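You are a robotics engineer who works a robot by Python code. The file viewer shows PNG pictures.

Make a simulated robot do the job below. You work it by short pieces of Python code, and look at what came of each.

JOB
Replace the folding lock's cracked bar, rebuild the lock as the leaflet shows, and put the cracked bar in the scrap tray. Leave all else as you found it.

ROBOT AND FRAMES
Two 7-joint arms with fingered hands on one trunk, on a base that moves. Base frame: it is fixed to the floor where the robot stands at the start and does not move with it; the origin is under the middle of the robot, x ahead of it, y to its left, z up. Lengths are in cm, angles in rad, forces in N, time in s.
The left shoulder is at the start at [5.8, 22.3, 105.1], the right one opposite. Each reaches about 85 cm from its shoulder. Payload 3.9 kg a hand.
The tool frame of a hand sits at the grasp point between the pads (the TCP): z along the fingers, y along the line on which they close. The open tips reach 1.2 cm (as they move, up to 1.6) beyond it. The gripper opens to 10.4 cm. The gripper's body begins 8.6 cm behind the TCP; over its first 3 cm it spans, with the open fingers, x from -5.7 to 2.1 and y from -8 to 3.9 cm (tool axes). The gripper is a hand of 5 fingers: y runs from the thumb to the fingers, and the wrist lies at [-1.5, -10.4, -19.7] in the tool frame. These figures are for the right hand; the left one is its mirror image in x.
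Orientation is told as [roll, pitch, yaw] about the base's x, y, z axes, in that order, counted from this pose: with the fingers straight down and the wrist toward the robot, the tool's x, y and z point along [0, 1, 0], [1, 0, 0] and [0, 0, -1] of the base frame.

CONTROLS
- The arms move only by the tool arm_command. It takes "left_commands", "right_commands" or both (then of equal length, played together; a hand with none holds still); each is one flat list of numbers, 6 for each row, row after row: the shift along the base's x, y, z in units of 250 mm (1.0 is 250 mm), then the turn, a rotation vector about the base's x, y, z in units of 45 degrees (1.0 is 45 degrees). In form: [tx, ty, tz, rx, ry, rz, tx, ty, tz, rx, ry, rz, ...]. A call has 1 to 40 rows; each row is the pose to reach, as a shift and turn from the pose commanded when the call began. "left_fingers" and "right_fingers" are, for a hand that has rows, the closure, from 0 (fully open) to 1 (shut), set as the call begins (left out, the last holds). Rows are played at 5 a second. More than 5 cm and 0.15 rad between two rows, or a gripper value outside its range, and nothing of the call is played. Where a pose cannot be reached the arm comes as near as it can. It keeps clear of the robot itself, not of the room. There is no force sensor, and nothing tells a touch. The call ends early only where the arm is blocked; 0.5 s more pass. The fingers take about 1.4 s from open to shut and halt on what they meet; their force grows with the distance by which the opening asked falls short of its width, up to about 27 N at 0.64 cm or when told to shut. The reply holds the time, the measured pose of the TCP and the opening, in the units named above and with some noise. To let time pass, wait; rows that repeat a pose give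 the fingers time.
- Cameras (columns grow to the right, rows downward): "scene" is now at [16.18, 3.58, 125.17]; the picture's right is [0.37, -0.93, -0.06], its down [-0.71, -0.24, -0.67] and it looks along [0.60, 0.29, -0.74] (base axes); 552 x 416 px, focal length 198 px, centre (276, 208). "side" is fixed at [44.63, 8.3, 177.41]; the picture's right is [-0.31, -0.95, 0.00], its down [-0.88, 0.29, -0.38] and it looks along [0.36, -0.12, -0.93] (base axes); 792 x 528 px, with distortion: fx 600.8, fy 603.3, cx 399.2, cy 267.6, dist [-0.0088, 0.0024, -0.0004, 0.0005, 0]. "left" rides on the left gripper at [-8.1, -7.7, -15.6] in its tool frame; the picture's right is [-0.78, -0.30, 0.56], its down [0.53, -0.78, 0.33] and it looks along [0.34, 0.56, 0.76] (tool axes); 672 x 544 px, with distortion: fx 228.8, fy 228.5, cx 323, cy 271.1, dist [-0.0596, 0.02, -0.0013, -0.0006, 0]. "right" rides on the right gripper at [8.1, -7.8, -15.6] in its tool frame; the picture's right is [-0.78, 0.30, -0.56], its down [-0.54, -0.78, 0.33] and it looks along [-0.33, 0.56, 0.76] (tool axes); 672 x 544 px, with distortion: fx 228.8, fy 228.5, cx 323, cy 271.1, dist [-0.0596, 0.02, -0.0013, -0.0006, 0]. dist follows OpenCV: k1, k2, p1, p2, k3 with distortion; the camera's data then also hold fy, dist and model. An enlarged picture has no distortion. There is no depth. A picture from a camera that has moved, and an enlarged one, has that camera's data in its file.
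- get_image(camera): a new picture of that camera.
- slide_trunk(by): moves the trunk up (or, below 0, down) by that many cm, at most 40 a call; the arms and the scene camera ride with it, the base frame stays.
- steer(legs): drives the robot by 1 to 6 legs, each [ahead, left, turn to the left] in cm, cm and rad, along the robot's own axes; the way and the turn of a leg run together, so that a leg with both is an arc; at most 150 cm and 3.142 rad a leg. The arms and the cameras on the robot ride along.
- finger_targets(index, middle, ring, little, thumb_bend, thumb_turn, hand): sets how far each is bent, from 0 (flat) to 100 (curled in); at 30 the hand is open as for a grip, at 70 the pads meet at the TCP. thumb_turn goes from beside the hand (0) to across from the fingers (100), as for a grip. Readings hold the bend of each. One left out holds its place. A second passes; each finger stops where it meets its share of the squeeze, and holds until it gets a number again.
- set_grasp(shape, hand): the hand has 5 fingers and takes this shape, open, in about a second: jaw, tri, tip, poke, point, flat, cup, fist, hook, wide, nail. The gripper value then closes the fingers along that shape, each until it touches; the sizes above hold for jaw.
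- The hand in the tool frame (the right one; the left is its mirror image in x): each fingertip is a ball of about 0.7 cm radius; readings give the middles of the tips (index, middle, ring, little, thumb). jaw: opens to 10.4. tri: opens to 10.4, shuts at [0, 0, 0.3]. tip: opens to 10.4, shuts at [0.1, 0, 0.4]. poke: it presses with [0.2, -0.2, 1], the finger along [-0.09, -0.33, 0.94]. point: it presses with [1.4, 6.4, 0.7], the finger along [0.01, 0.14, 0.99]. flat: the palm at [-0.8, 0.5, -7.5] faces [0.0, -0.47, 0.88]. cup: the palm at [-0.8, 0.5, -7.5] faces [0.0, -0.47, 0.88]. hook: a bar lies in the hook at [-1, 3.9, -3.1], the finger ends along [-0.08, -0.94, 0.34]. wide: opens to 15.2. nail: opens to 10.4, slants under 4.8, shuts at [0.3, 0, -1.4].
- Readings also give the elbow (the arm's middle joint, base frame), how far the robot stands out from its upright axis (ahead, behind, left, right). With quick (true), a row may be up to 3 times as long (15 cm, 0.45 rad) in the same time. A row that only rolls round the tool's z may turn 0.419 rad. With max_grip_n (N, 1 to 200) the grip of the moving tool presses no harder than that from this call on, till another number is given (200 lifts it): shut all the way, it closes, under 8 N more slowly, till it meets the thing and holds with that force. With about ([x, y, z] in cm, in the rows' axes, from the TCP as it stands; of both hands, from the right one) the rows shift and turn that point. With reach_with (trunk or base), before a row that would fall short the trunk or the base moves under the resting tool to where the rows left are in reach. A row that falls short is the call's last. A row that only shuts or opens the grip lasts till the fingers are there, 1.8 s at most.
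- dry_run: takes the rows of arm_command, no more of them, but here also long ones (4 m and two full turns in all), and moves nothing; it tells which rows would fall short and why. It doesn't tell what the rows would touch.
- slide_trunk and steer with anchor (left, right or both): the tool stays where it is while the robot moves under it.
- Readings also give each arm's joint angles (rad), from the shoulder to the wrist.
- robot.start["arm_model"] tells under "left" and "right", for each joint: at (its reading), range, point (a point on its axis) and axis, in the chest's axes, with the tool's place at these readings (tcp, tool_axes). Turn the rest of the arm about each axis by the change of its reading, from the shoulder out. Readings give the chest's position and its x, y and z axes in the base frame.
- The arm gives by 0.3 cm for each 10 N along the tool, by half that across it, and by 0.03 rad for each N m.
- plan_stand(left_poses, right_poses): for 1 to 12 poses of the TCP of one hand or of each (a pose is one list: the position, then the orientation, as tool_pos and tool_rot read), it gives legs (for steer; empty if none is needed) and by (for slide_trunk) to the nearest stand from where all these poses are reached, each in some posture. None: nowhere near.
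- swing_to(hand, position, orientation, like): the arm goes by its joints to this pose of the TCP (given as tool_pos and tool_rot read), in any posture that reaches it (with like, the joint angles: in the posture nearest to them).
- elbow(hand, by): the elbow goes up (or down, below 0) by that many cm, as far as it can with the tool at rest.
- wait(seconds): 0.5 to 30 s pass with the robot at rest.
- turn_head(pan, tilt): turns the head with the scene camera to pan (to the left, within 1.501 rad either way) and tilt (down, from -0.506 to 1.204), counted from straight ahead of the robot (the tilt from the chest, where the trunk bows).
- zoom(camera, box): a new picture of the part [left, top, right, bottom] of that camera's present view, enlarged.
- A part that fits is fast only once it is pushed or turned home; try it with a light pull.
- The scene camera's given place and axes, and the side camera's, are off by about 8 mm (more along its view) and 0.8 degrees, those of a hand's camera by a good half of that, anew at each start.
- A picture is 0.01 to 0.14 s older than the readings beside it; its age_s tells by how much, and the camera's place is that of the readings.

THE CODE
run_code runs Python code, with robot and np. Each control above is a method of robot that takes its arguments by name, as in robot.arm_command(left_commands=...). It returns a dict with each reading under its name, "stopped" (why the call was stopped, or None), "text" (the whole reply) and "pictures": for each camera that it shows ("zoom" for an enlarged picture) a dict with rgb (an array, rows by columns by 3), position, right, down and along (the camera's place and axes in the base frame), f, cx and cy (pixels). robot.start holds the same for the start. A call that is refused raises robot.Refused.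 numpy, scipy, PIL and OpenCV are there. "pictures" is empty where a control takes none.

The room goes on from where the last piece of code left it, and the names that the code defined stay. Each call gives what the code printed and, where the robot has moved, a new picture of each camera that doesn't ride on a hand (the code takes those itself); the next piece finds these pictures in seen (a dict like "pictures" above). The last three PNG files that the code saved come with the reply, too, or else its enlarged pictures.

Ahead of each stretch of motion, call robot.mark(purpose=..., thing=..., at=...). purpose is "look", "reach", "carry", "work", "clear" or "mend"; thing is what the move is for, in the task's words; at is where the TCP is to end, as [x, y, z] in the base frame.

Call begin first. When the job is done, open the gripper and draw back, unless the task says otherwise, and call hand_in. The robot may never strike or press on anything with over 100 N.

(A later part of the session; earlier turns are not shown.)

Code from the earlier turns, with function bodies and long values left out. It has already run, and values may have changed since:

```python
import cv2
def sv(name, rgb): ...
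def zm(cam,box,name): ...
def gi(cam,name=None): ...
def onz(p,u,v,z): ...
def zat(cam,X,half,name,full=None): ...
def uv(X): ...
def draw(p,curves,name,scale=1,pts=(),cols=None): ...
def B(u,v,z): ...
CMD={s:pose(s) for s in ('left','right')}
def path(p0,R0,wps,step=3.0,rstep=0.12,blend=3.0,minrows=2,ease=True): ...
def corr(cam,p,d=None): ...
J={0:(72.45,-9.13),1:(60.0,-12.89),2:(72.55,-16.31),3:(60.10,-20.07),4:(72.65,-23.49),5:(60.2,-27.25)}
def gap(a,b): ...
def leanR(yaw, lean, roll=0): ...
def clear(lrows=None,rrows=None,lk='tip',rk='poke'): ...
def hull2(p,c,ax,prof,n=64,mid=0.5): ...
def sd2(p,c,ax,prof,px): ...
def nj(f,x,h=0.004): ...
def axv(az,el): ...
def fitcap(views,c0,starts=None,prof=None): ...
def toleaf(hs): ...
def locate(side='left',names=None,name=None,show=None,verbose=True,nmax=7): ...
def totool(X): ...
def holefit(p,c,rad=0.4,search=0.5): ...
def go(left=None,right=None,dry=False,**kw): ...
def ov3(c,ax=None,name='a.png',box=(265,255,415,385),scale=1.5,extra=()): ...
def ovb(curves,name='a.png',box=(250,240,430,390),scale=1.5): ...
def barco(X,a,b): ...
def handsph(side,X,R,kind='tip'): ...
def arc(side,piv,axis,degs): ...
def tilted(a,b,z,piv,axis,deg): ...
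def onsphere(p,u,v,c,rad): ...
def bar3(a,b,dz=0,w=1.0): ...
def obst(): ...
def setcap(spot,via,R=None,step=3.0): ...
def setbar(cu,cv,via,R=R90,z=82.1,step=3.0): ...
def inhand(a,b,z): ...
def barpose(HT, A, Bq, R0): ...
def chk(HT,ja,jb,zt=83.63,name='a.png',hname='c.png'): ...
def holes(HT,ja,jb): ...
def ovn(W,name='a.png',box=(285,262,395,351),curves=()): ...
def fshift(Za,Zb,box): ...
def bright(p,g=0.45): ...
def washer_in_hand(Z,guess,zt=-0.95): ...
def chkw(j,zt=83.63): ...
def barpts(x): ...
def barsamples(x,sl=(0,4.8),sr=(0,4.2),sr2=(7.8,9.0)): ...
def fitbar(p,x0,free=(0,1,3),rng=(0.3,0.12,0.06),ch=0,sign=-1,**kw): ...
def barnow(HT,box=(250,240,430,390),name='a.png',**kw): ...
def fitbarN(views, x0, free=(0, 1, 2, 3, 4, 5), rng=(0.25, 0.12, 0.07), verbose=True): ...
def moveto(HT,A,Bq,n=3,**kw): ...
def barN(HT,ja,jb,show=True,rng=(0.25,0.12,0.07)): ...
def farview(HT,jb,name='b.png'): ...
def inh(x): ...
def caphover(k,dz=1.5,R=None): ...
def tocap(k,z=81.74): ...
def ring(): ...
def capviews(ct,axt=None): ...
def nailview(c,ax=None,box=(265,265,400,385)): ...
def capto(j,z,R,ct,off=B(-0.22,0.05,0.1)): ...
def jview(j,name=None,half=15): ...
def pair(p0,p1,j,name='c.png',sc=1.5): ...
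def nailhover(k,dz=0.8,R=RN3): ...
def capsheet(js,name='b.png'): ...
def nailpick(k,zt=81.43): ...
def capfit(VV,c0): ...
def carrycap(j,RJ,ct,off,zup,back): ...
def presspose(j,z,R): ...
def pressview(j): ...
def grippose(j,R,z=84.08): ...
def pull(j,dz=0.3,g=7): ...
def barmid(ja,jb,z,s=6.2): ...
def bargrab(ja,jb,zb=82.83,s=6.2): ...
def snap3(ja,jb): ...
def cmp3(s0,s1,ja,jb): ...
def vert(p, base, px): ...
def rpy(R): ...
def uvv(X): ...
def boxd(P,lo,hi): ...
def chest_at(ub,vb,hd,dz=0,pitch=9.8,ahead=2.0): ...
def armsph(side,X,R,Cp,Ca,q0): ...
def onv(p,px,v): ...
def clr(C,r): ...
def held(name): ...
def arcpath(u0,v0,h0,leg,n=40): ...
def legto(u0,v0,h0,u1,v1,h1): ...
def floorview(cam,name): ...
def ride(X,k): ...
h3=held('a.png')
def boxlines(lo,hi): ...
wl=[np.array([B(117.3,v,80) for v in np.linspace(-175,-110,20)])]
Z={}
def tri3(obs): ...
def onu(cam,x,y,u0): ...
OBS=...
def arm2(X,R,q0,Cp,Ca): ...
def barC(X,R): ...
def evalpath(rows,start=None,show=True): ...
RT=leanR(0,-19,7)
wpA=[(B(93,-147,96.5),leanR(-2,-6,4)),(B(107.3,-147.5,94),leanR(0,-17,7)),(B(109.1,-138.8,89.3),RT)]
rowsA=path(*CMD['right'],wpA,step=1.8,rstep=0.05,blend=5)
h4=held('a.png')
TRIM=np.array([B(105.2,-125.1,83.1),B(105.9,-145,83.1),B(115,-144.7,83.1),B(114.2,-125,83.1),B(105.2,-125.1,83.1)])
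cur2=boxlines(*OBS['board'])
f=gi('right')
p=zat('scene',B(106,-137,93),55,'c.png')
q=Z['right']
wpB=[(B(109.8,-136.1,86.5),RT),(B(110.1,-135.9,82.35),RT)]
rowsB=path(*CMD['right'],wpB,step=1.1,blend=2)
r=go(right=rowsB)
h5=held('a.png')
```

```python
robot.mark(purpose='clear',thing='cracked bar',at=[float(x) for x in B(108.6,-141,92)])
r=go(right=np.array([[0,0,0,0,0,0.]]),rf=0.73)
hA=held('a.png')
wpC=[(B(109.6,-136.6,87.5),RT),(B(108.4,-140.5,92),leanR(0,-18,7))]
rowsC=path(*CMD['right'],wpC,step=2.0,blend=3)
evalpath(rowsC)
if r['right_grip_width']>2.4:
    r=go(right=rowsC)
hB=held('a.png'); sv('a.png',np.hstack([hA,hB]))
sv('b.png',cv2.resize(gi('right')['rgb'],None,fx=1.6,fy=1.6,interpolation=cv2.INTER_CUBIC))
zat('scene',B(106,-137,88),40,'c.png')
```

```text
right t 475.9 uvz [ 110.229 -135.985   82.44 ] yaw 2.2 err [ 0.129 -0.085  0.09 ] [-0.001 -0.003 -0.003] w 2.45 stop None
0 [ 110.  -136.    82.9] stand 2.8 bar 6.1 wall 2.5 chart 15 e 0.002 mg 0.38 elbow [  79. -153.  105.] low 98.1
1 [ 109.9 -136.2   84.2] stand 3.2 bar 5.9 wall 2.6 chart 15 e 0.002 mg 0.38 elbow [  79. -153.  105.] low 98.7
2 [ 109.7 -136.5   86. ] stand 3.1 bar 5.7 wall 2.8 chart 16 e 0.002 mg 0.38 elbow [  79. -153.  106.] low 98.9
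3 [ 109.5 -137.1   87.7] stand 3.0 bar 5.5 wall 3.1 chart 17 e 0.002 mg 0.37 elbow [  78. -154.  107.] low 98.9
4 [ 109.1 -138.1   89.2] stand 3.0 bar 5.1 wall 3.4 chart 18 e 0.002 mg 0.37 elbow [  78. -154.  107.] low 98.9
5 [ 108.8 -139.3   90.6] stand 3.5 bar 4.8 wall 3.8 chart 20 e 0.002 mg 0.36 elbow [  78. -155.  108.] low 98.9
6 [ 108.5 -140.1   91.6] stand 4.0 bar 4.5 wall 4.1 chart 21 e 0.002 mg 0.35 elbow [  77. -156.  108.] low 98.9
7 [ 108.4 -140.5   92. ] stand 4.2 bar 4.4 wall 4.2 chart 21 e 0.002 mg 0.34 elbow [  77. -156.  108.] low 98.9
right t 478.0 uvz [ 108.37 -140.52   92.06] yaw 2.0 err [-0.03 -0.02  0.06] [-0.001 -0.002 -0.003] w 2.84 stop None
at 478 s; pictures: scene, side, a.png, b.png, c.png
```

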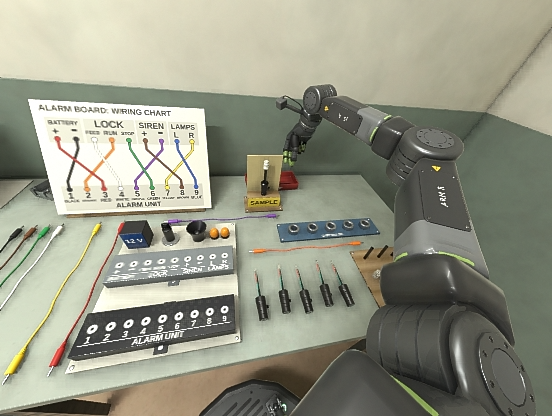

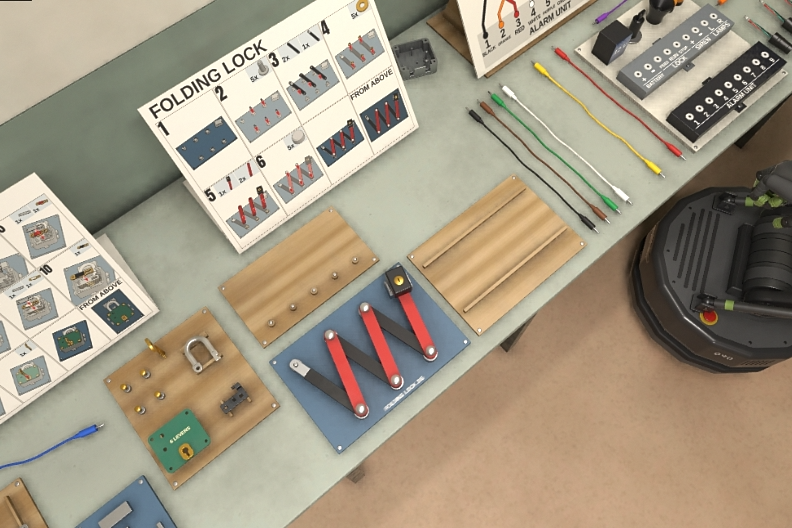

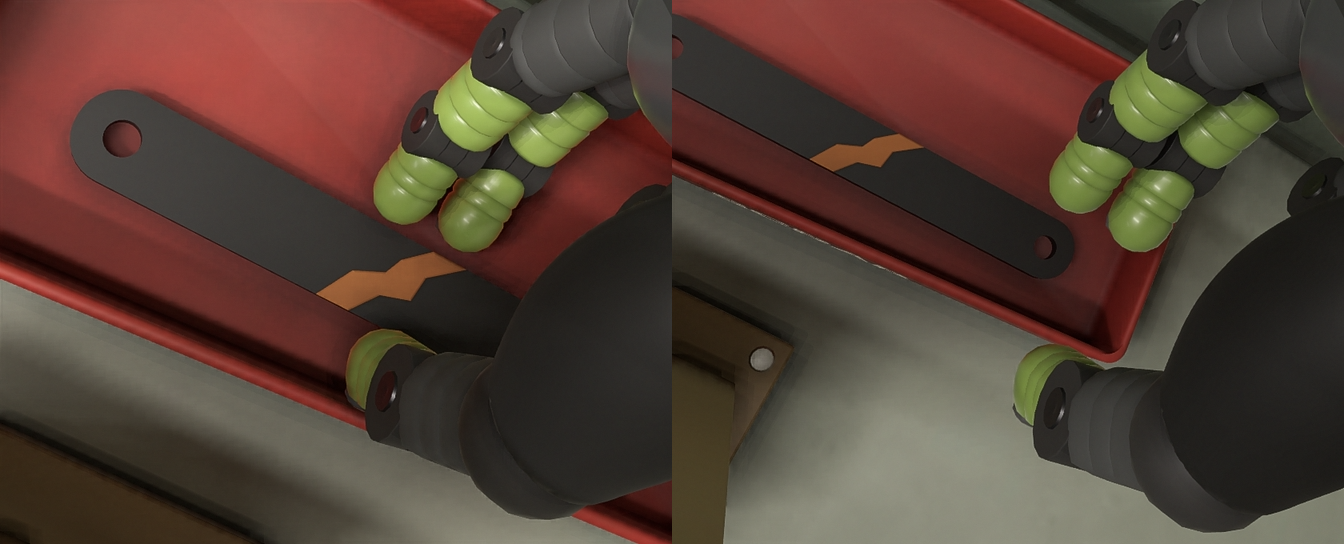

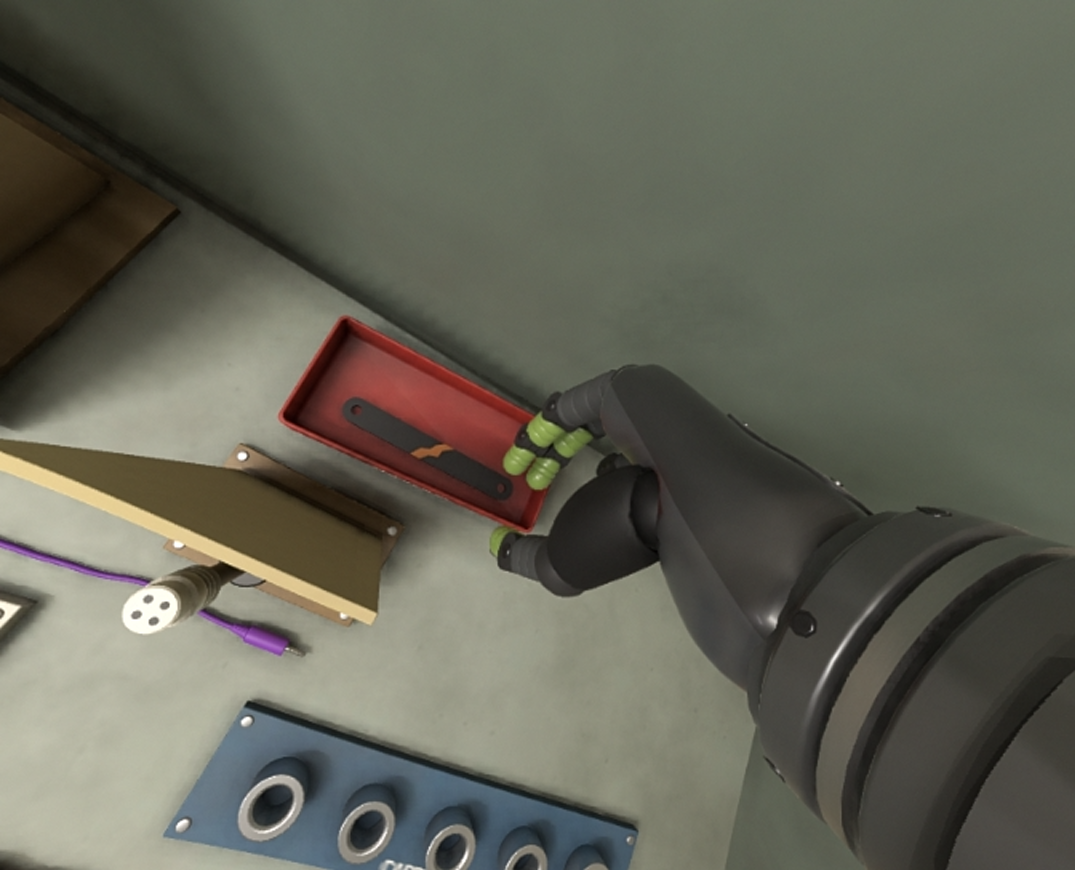

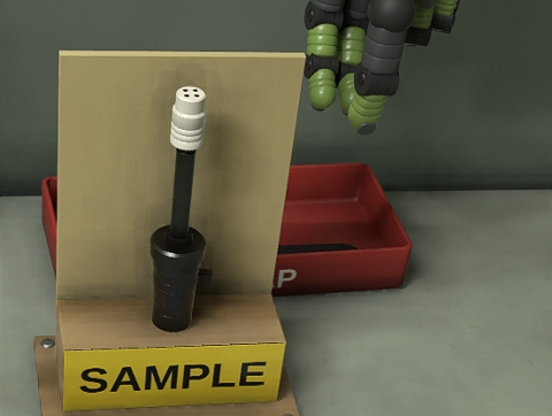

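```python
wpD=[(B(104,-146,96),leanR(-1,-13,5)),(B(84,-144,100),leanR(-6,0,0))]
rowsD=path(*CMD['right'],wpD,step=2.6,rstep=0.07,blend=4)
evalpath(rowsD)
robot.mark(purpose='clear',thing='scrap tray',at=[float(x) for x in wpD[-1][0]])
r=go(right=rowsD,left=np.zeros((len(rowsD),6)),rf=0.0,lf=0.0)
print(r['text'])
zm('side',[260,250,480,460],'a.png')
capim=[]
S=gi('side')
for j in range(1,6):
    q=zat('side',B(*J[j],83.3),20,'e.png',S); capim.append(q['rgb'][82:442,216:576])
sv('b.png',np.hstack(capim))
zat('scene',B(106,-137,88),40,'c.png')
```

```text
0 [ 108.  -141.    92.4] stand 4.5 bar 4.0 wall 4.7 chart 22 e 0.002 mg 0.36 elbow [  77. -157.  108.] low 98.6
1 [ 107.  -142.3   93.3] stand 5.2 bar 3.1 wall 5.8 chart 23 e 0.002 mg 0.38 elbow [  76. -158.  108.] low 98.6
2 [ 105.6 -144.    94.5] stand 6.7 bar 1.9 wall 7.3 chart 26 e 0.002 mg 0.41 elbow [  74. -160.  108.] low 98.6
3 [ 103.7 -145.2   95.7] stand 7.9 bar 1.6 wall 9.3 chart 28 e 0.002 mg 0.45 elbow [  73. -162.  107.] low 98.6
4 [ 101.4 -145.7   96.5] stand 7.9 bar 1.9 wall 11.7 chart 29 e 0.002 mg 0.47 elbow [  71. -164.  107.] low 98.6
5 [  98.9 -145.5   97. ] stand 7.6 bar 2.8 wall 14.2 chart 30 e 0.002 mg 0.44 elbow [  70. -165.  106.] low 98.6
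6 [  96.4 -145.2   97.5] stand 7.6 bar 4.7 wall 16.8 chart 32 e 0.002 mg 0.40 elbow [  68. -166.  106.] low 98.6
7 [  94. -145.   98.] stand 8.3 bar 6.9 wall 19.3 chart 32 e 0.002 mg 0.37 elbow [  67. -167.  106.] low 98.6
8 [  91.5 -144.7   98.5] stand 9.6 bar 8.7 wall 21.9 chart 33 e 0.001 mg 0.50 elbow [  61. -168.  118.] low 98.6
9 [  89.  -144.5   99. ] stand 11.3 bar 10.6 wall 24.5 chart 33 e 0.001 mg 0.39 elbow [  59. -168.  118.] low 98.6
10 [  86.5 -144.3   99.5] stand 13.2 bar 12.6 wall 27.0 chart 34 e 0.002 mg 0.29 elbow [  58. -169.  118.] low 98.6
11 [  84.7 -144.1   99.9] stand 14.8 bar 14.2 wall 28.9 chart 35 e 0.002 mg 0.23 elbow [  57. -169.  118.] low 98.6
12 [  84. -144.  100.] stand 15.4 bar 14.8 wall 29.7 chart 35 e 0.003 mg 0.20 elbow [  56. -169.  118.] low 98.6
left t 481.8 uvz [ 41.943 -78.977  97.17 ] yaw -22.3 err [ 0.216 -0.064  0.17 ] [ 0.005 -0.003 -0.001] w 10.08 stop None
right t 481.8 uvz [  84.109 -144.146  100.2  ] yaw -5.9 err [ 0.109 -0.146  0.2  ] [-0.001 -0.004  0.001] w 9.78 stop None
t: 481.8
left_tool_pos: [67.46, -58.7, 97.17]
left_tool_rot: [0.005, -0.003, -0.022]
left_grip_width: 10.08
left_shape: tri
left_bend: [32.0, 30.0, 95.0, 96.0, 33.0, 97.0]
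left_fingertips: [[-0.96, 5.72, 0.27], [0.84, 5.9, 0.42], [2.54, -0.69, -5.62], [3.63, -0.79, -6.22], [-0.03, -5.9, 0.19]]
left_joint angles: [1.813, 1.843, -1.173, 2.271, 2.124, -1.34, -0.405]
left_elbow: [32.02, -69.69, 105.85]
right_tool_pos: [130.18, -104.43, 100.2]
right_tool_rot: [-0.002, -0.004, 0.263]
right_grip_width: 9.78
right_shape: tri
right_bend: [30.0, 30.0, 95.0, 96.0, 34.0, 97.0]
right_fingertips: [[0.87, 5.87, 0.33], [-0.75, 5.89, 0.4], [-2.56, -0.68, -5.64], [-3.58, -0.83, -6.23], [0.01, -5.97, 0.05]]
right_joint angles: [2.581, 1.667, -1.754, 2.313, -1.815, 1.881, -2.035]
right_elbow: [120.8, -134.5, 104.1]
left joints allow a turn about the tool's z of: [1.571, -0.698]
right joints allow a turn about the tool's z of: [0.175, -0.873]
trunk travel left (down, up): [-17.6, 21.6]
robot x, y, heading: [74.34, -103.56, 0.886]
stands out: [40.7, 42.4, 61.1, 61.9]
chest position: [75.78, -102.04, 105.78]
chest axes: [[0.6277, 0.761, -0.1636], [-0.7714, 0.6363, 0.0], [0.1041, 0.1262, 0.9865]]
head pan, tilt: [-0.7, 0.602]
at 485 s; pictures: scene, side, e.png, b.png, c.png
```

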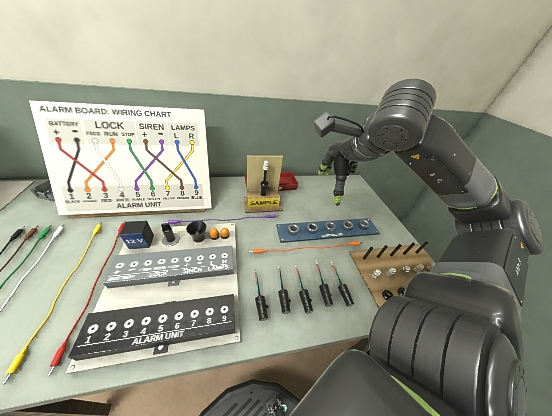

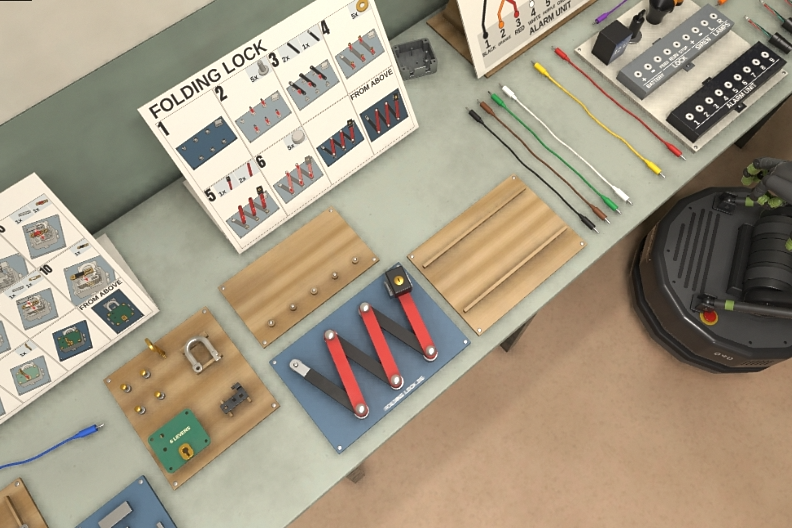

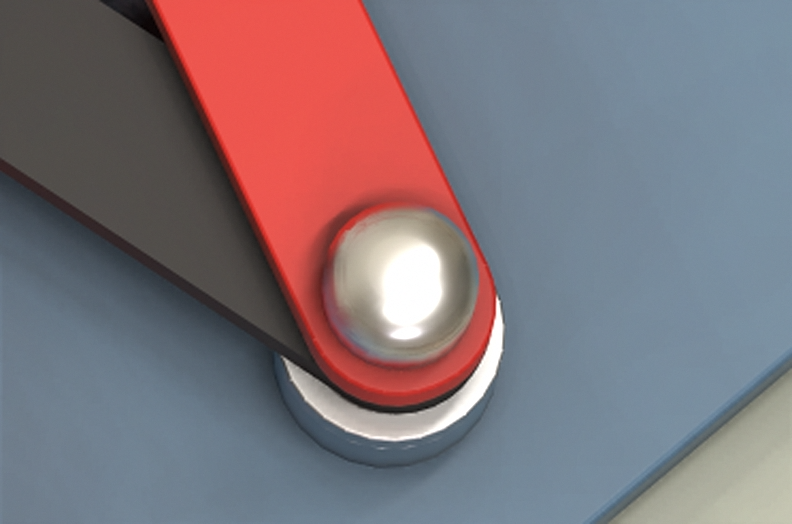

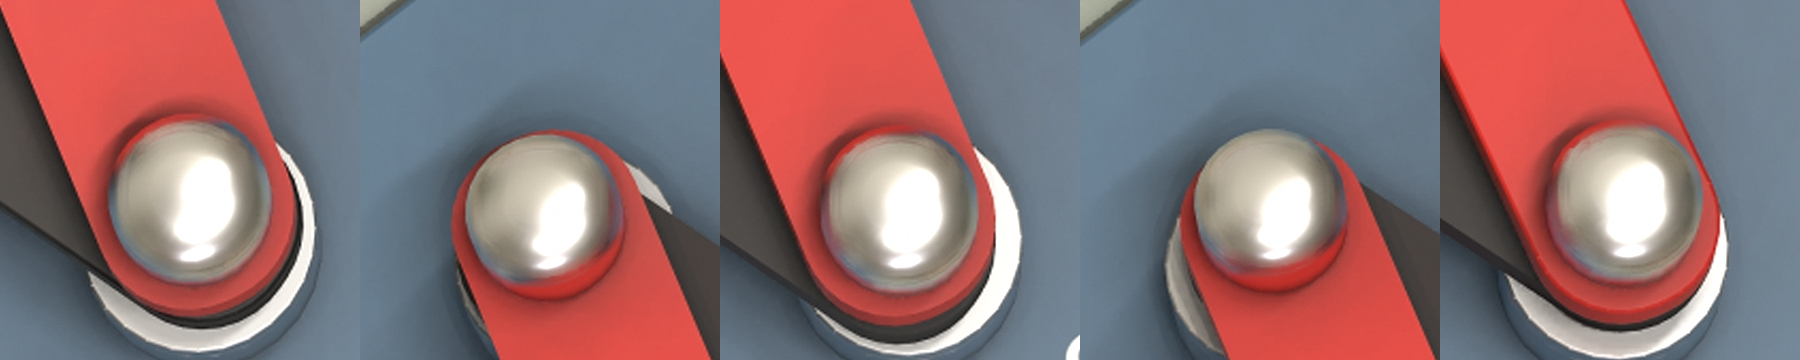

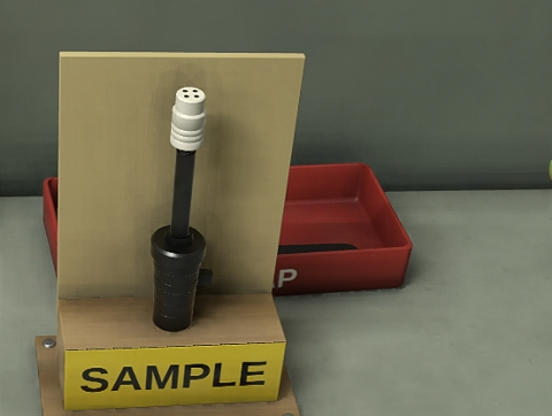

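```python
s0=robot.start['pictures']['side']['rgb']; s1=gi('side')['rgb']
d=np.abs(cv2.GaussianBlur(s0.astype(np.float32),(0,0),1)-cv2.GaussianBlur(s1.astype(np.float32),(0,0),1)).max(2)
sv('a.png',np.vstack([np.hstack([s0,s1]),np.hstack([np.repeat(np.clip(d*4,0,255)[...,None],3,2),np.zeros_like(s0)])]))
a=robot.zoom(camera='side',box=[135,0,435,255])['pictures']['zoom']['rgb']; sv('b.png',cv2.resize(a,None,fx=1.6,fy=1.6,interpolation=cv2.INTER_CUBIC))
zm('side',[260,250,480,460],'c.png')
```

```text
at 489 s; pictures: a.png, b.png, c.png
```

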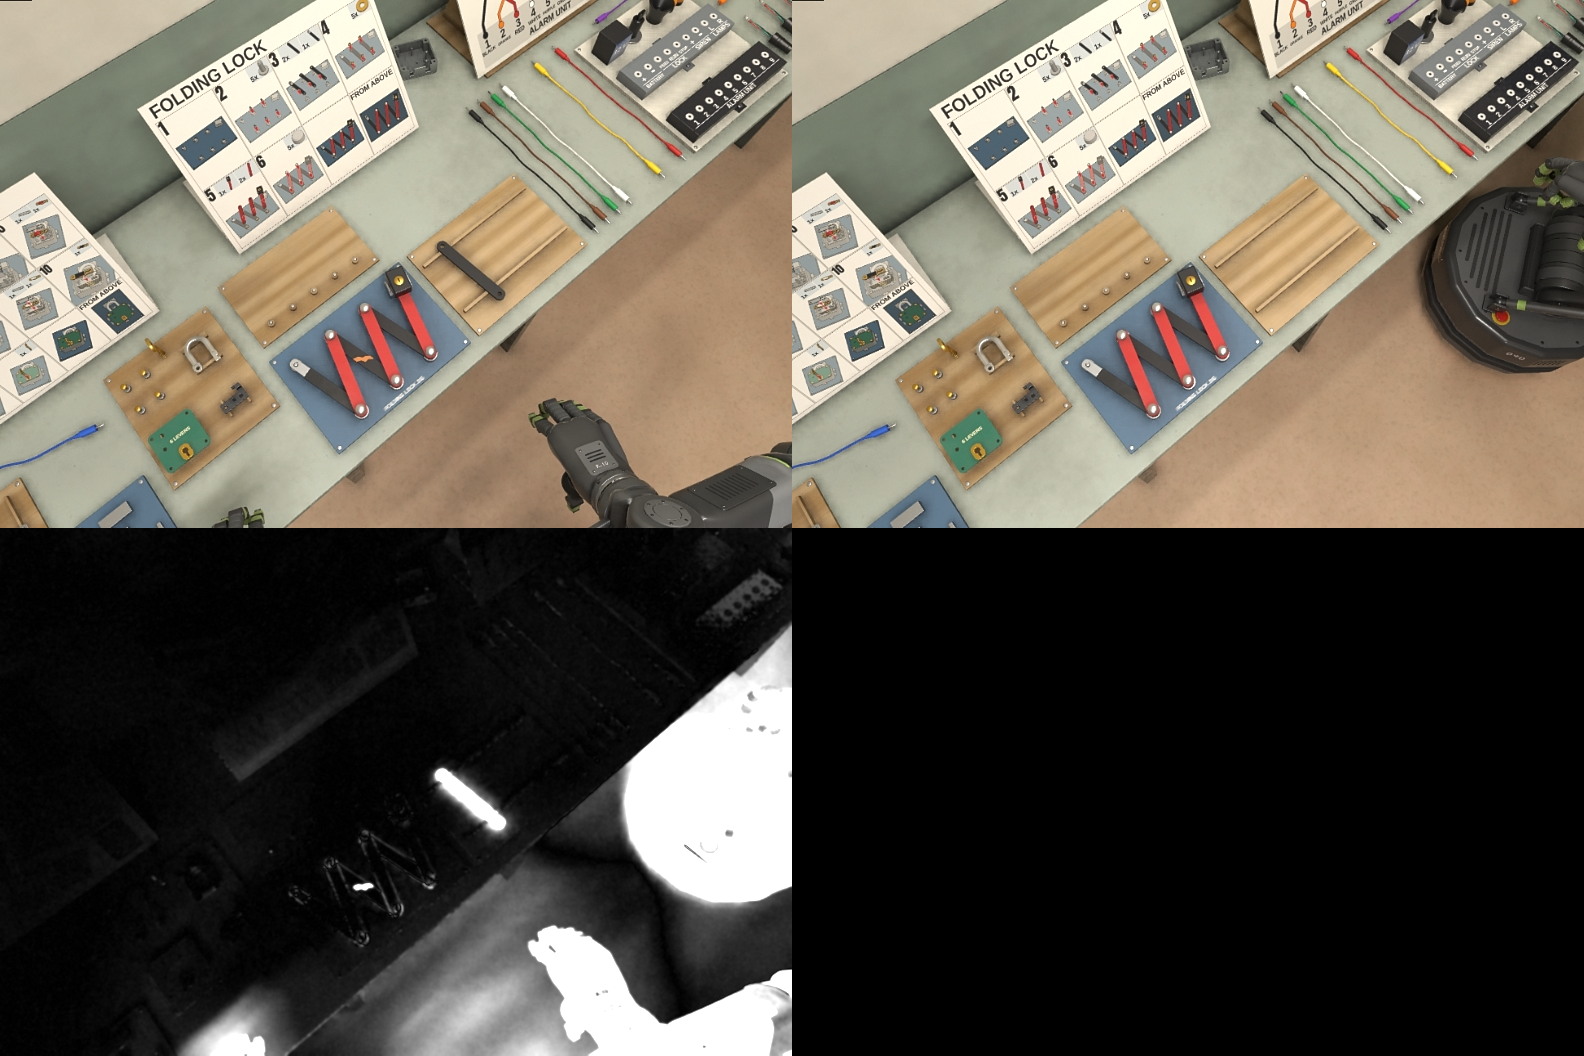

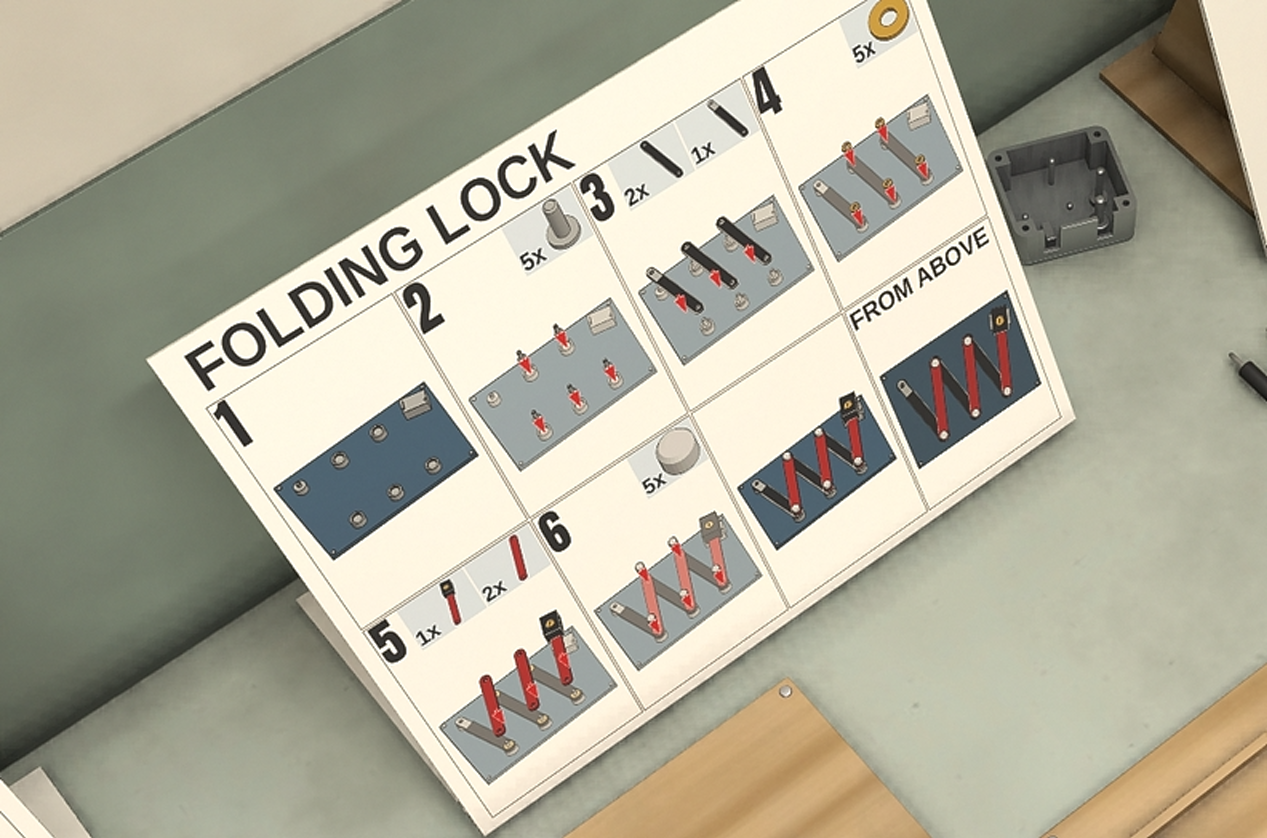

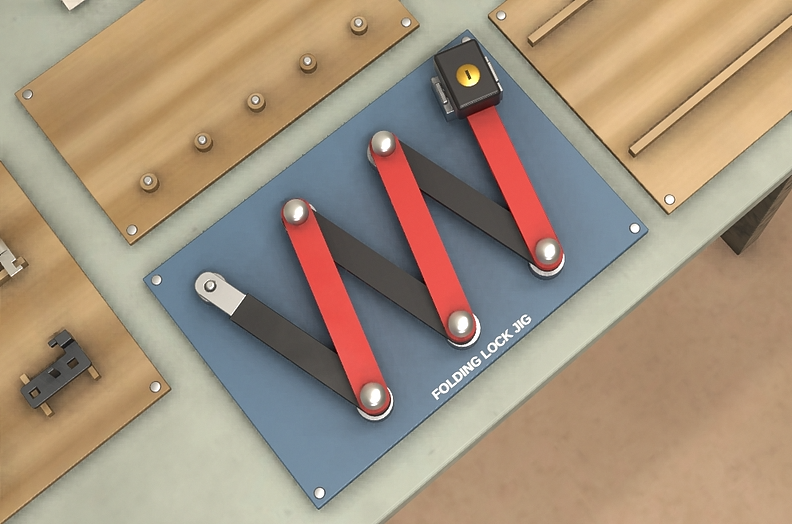

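Request:
hand_in()

```text
Handed in.
```

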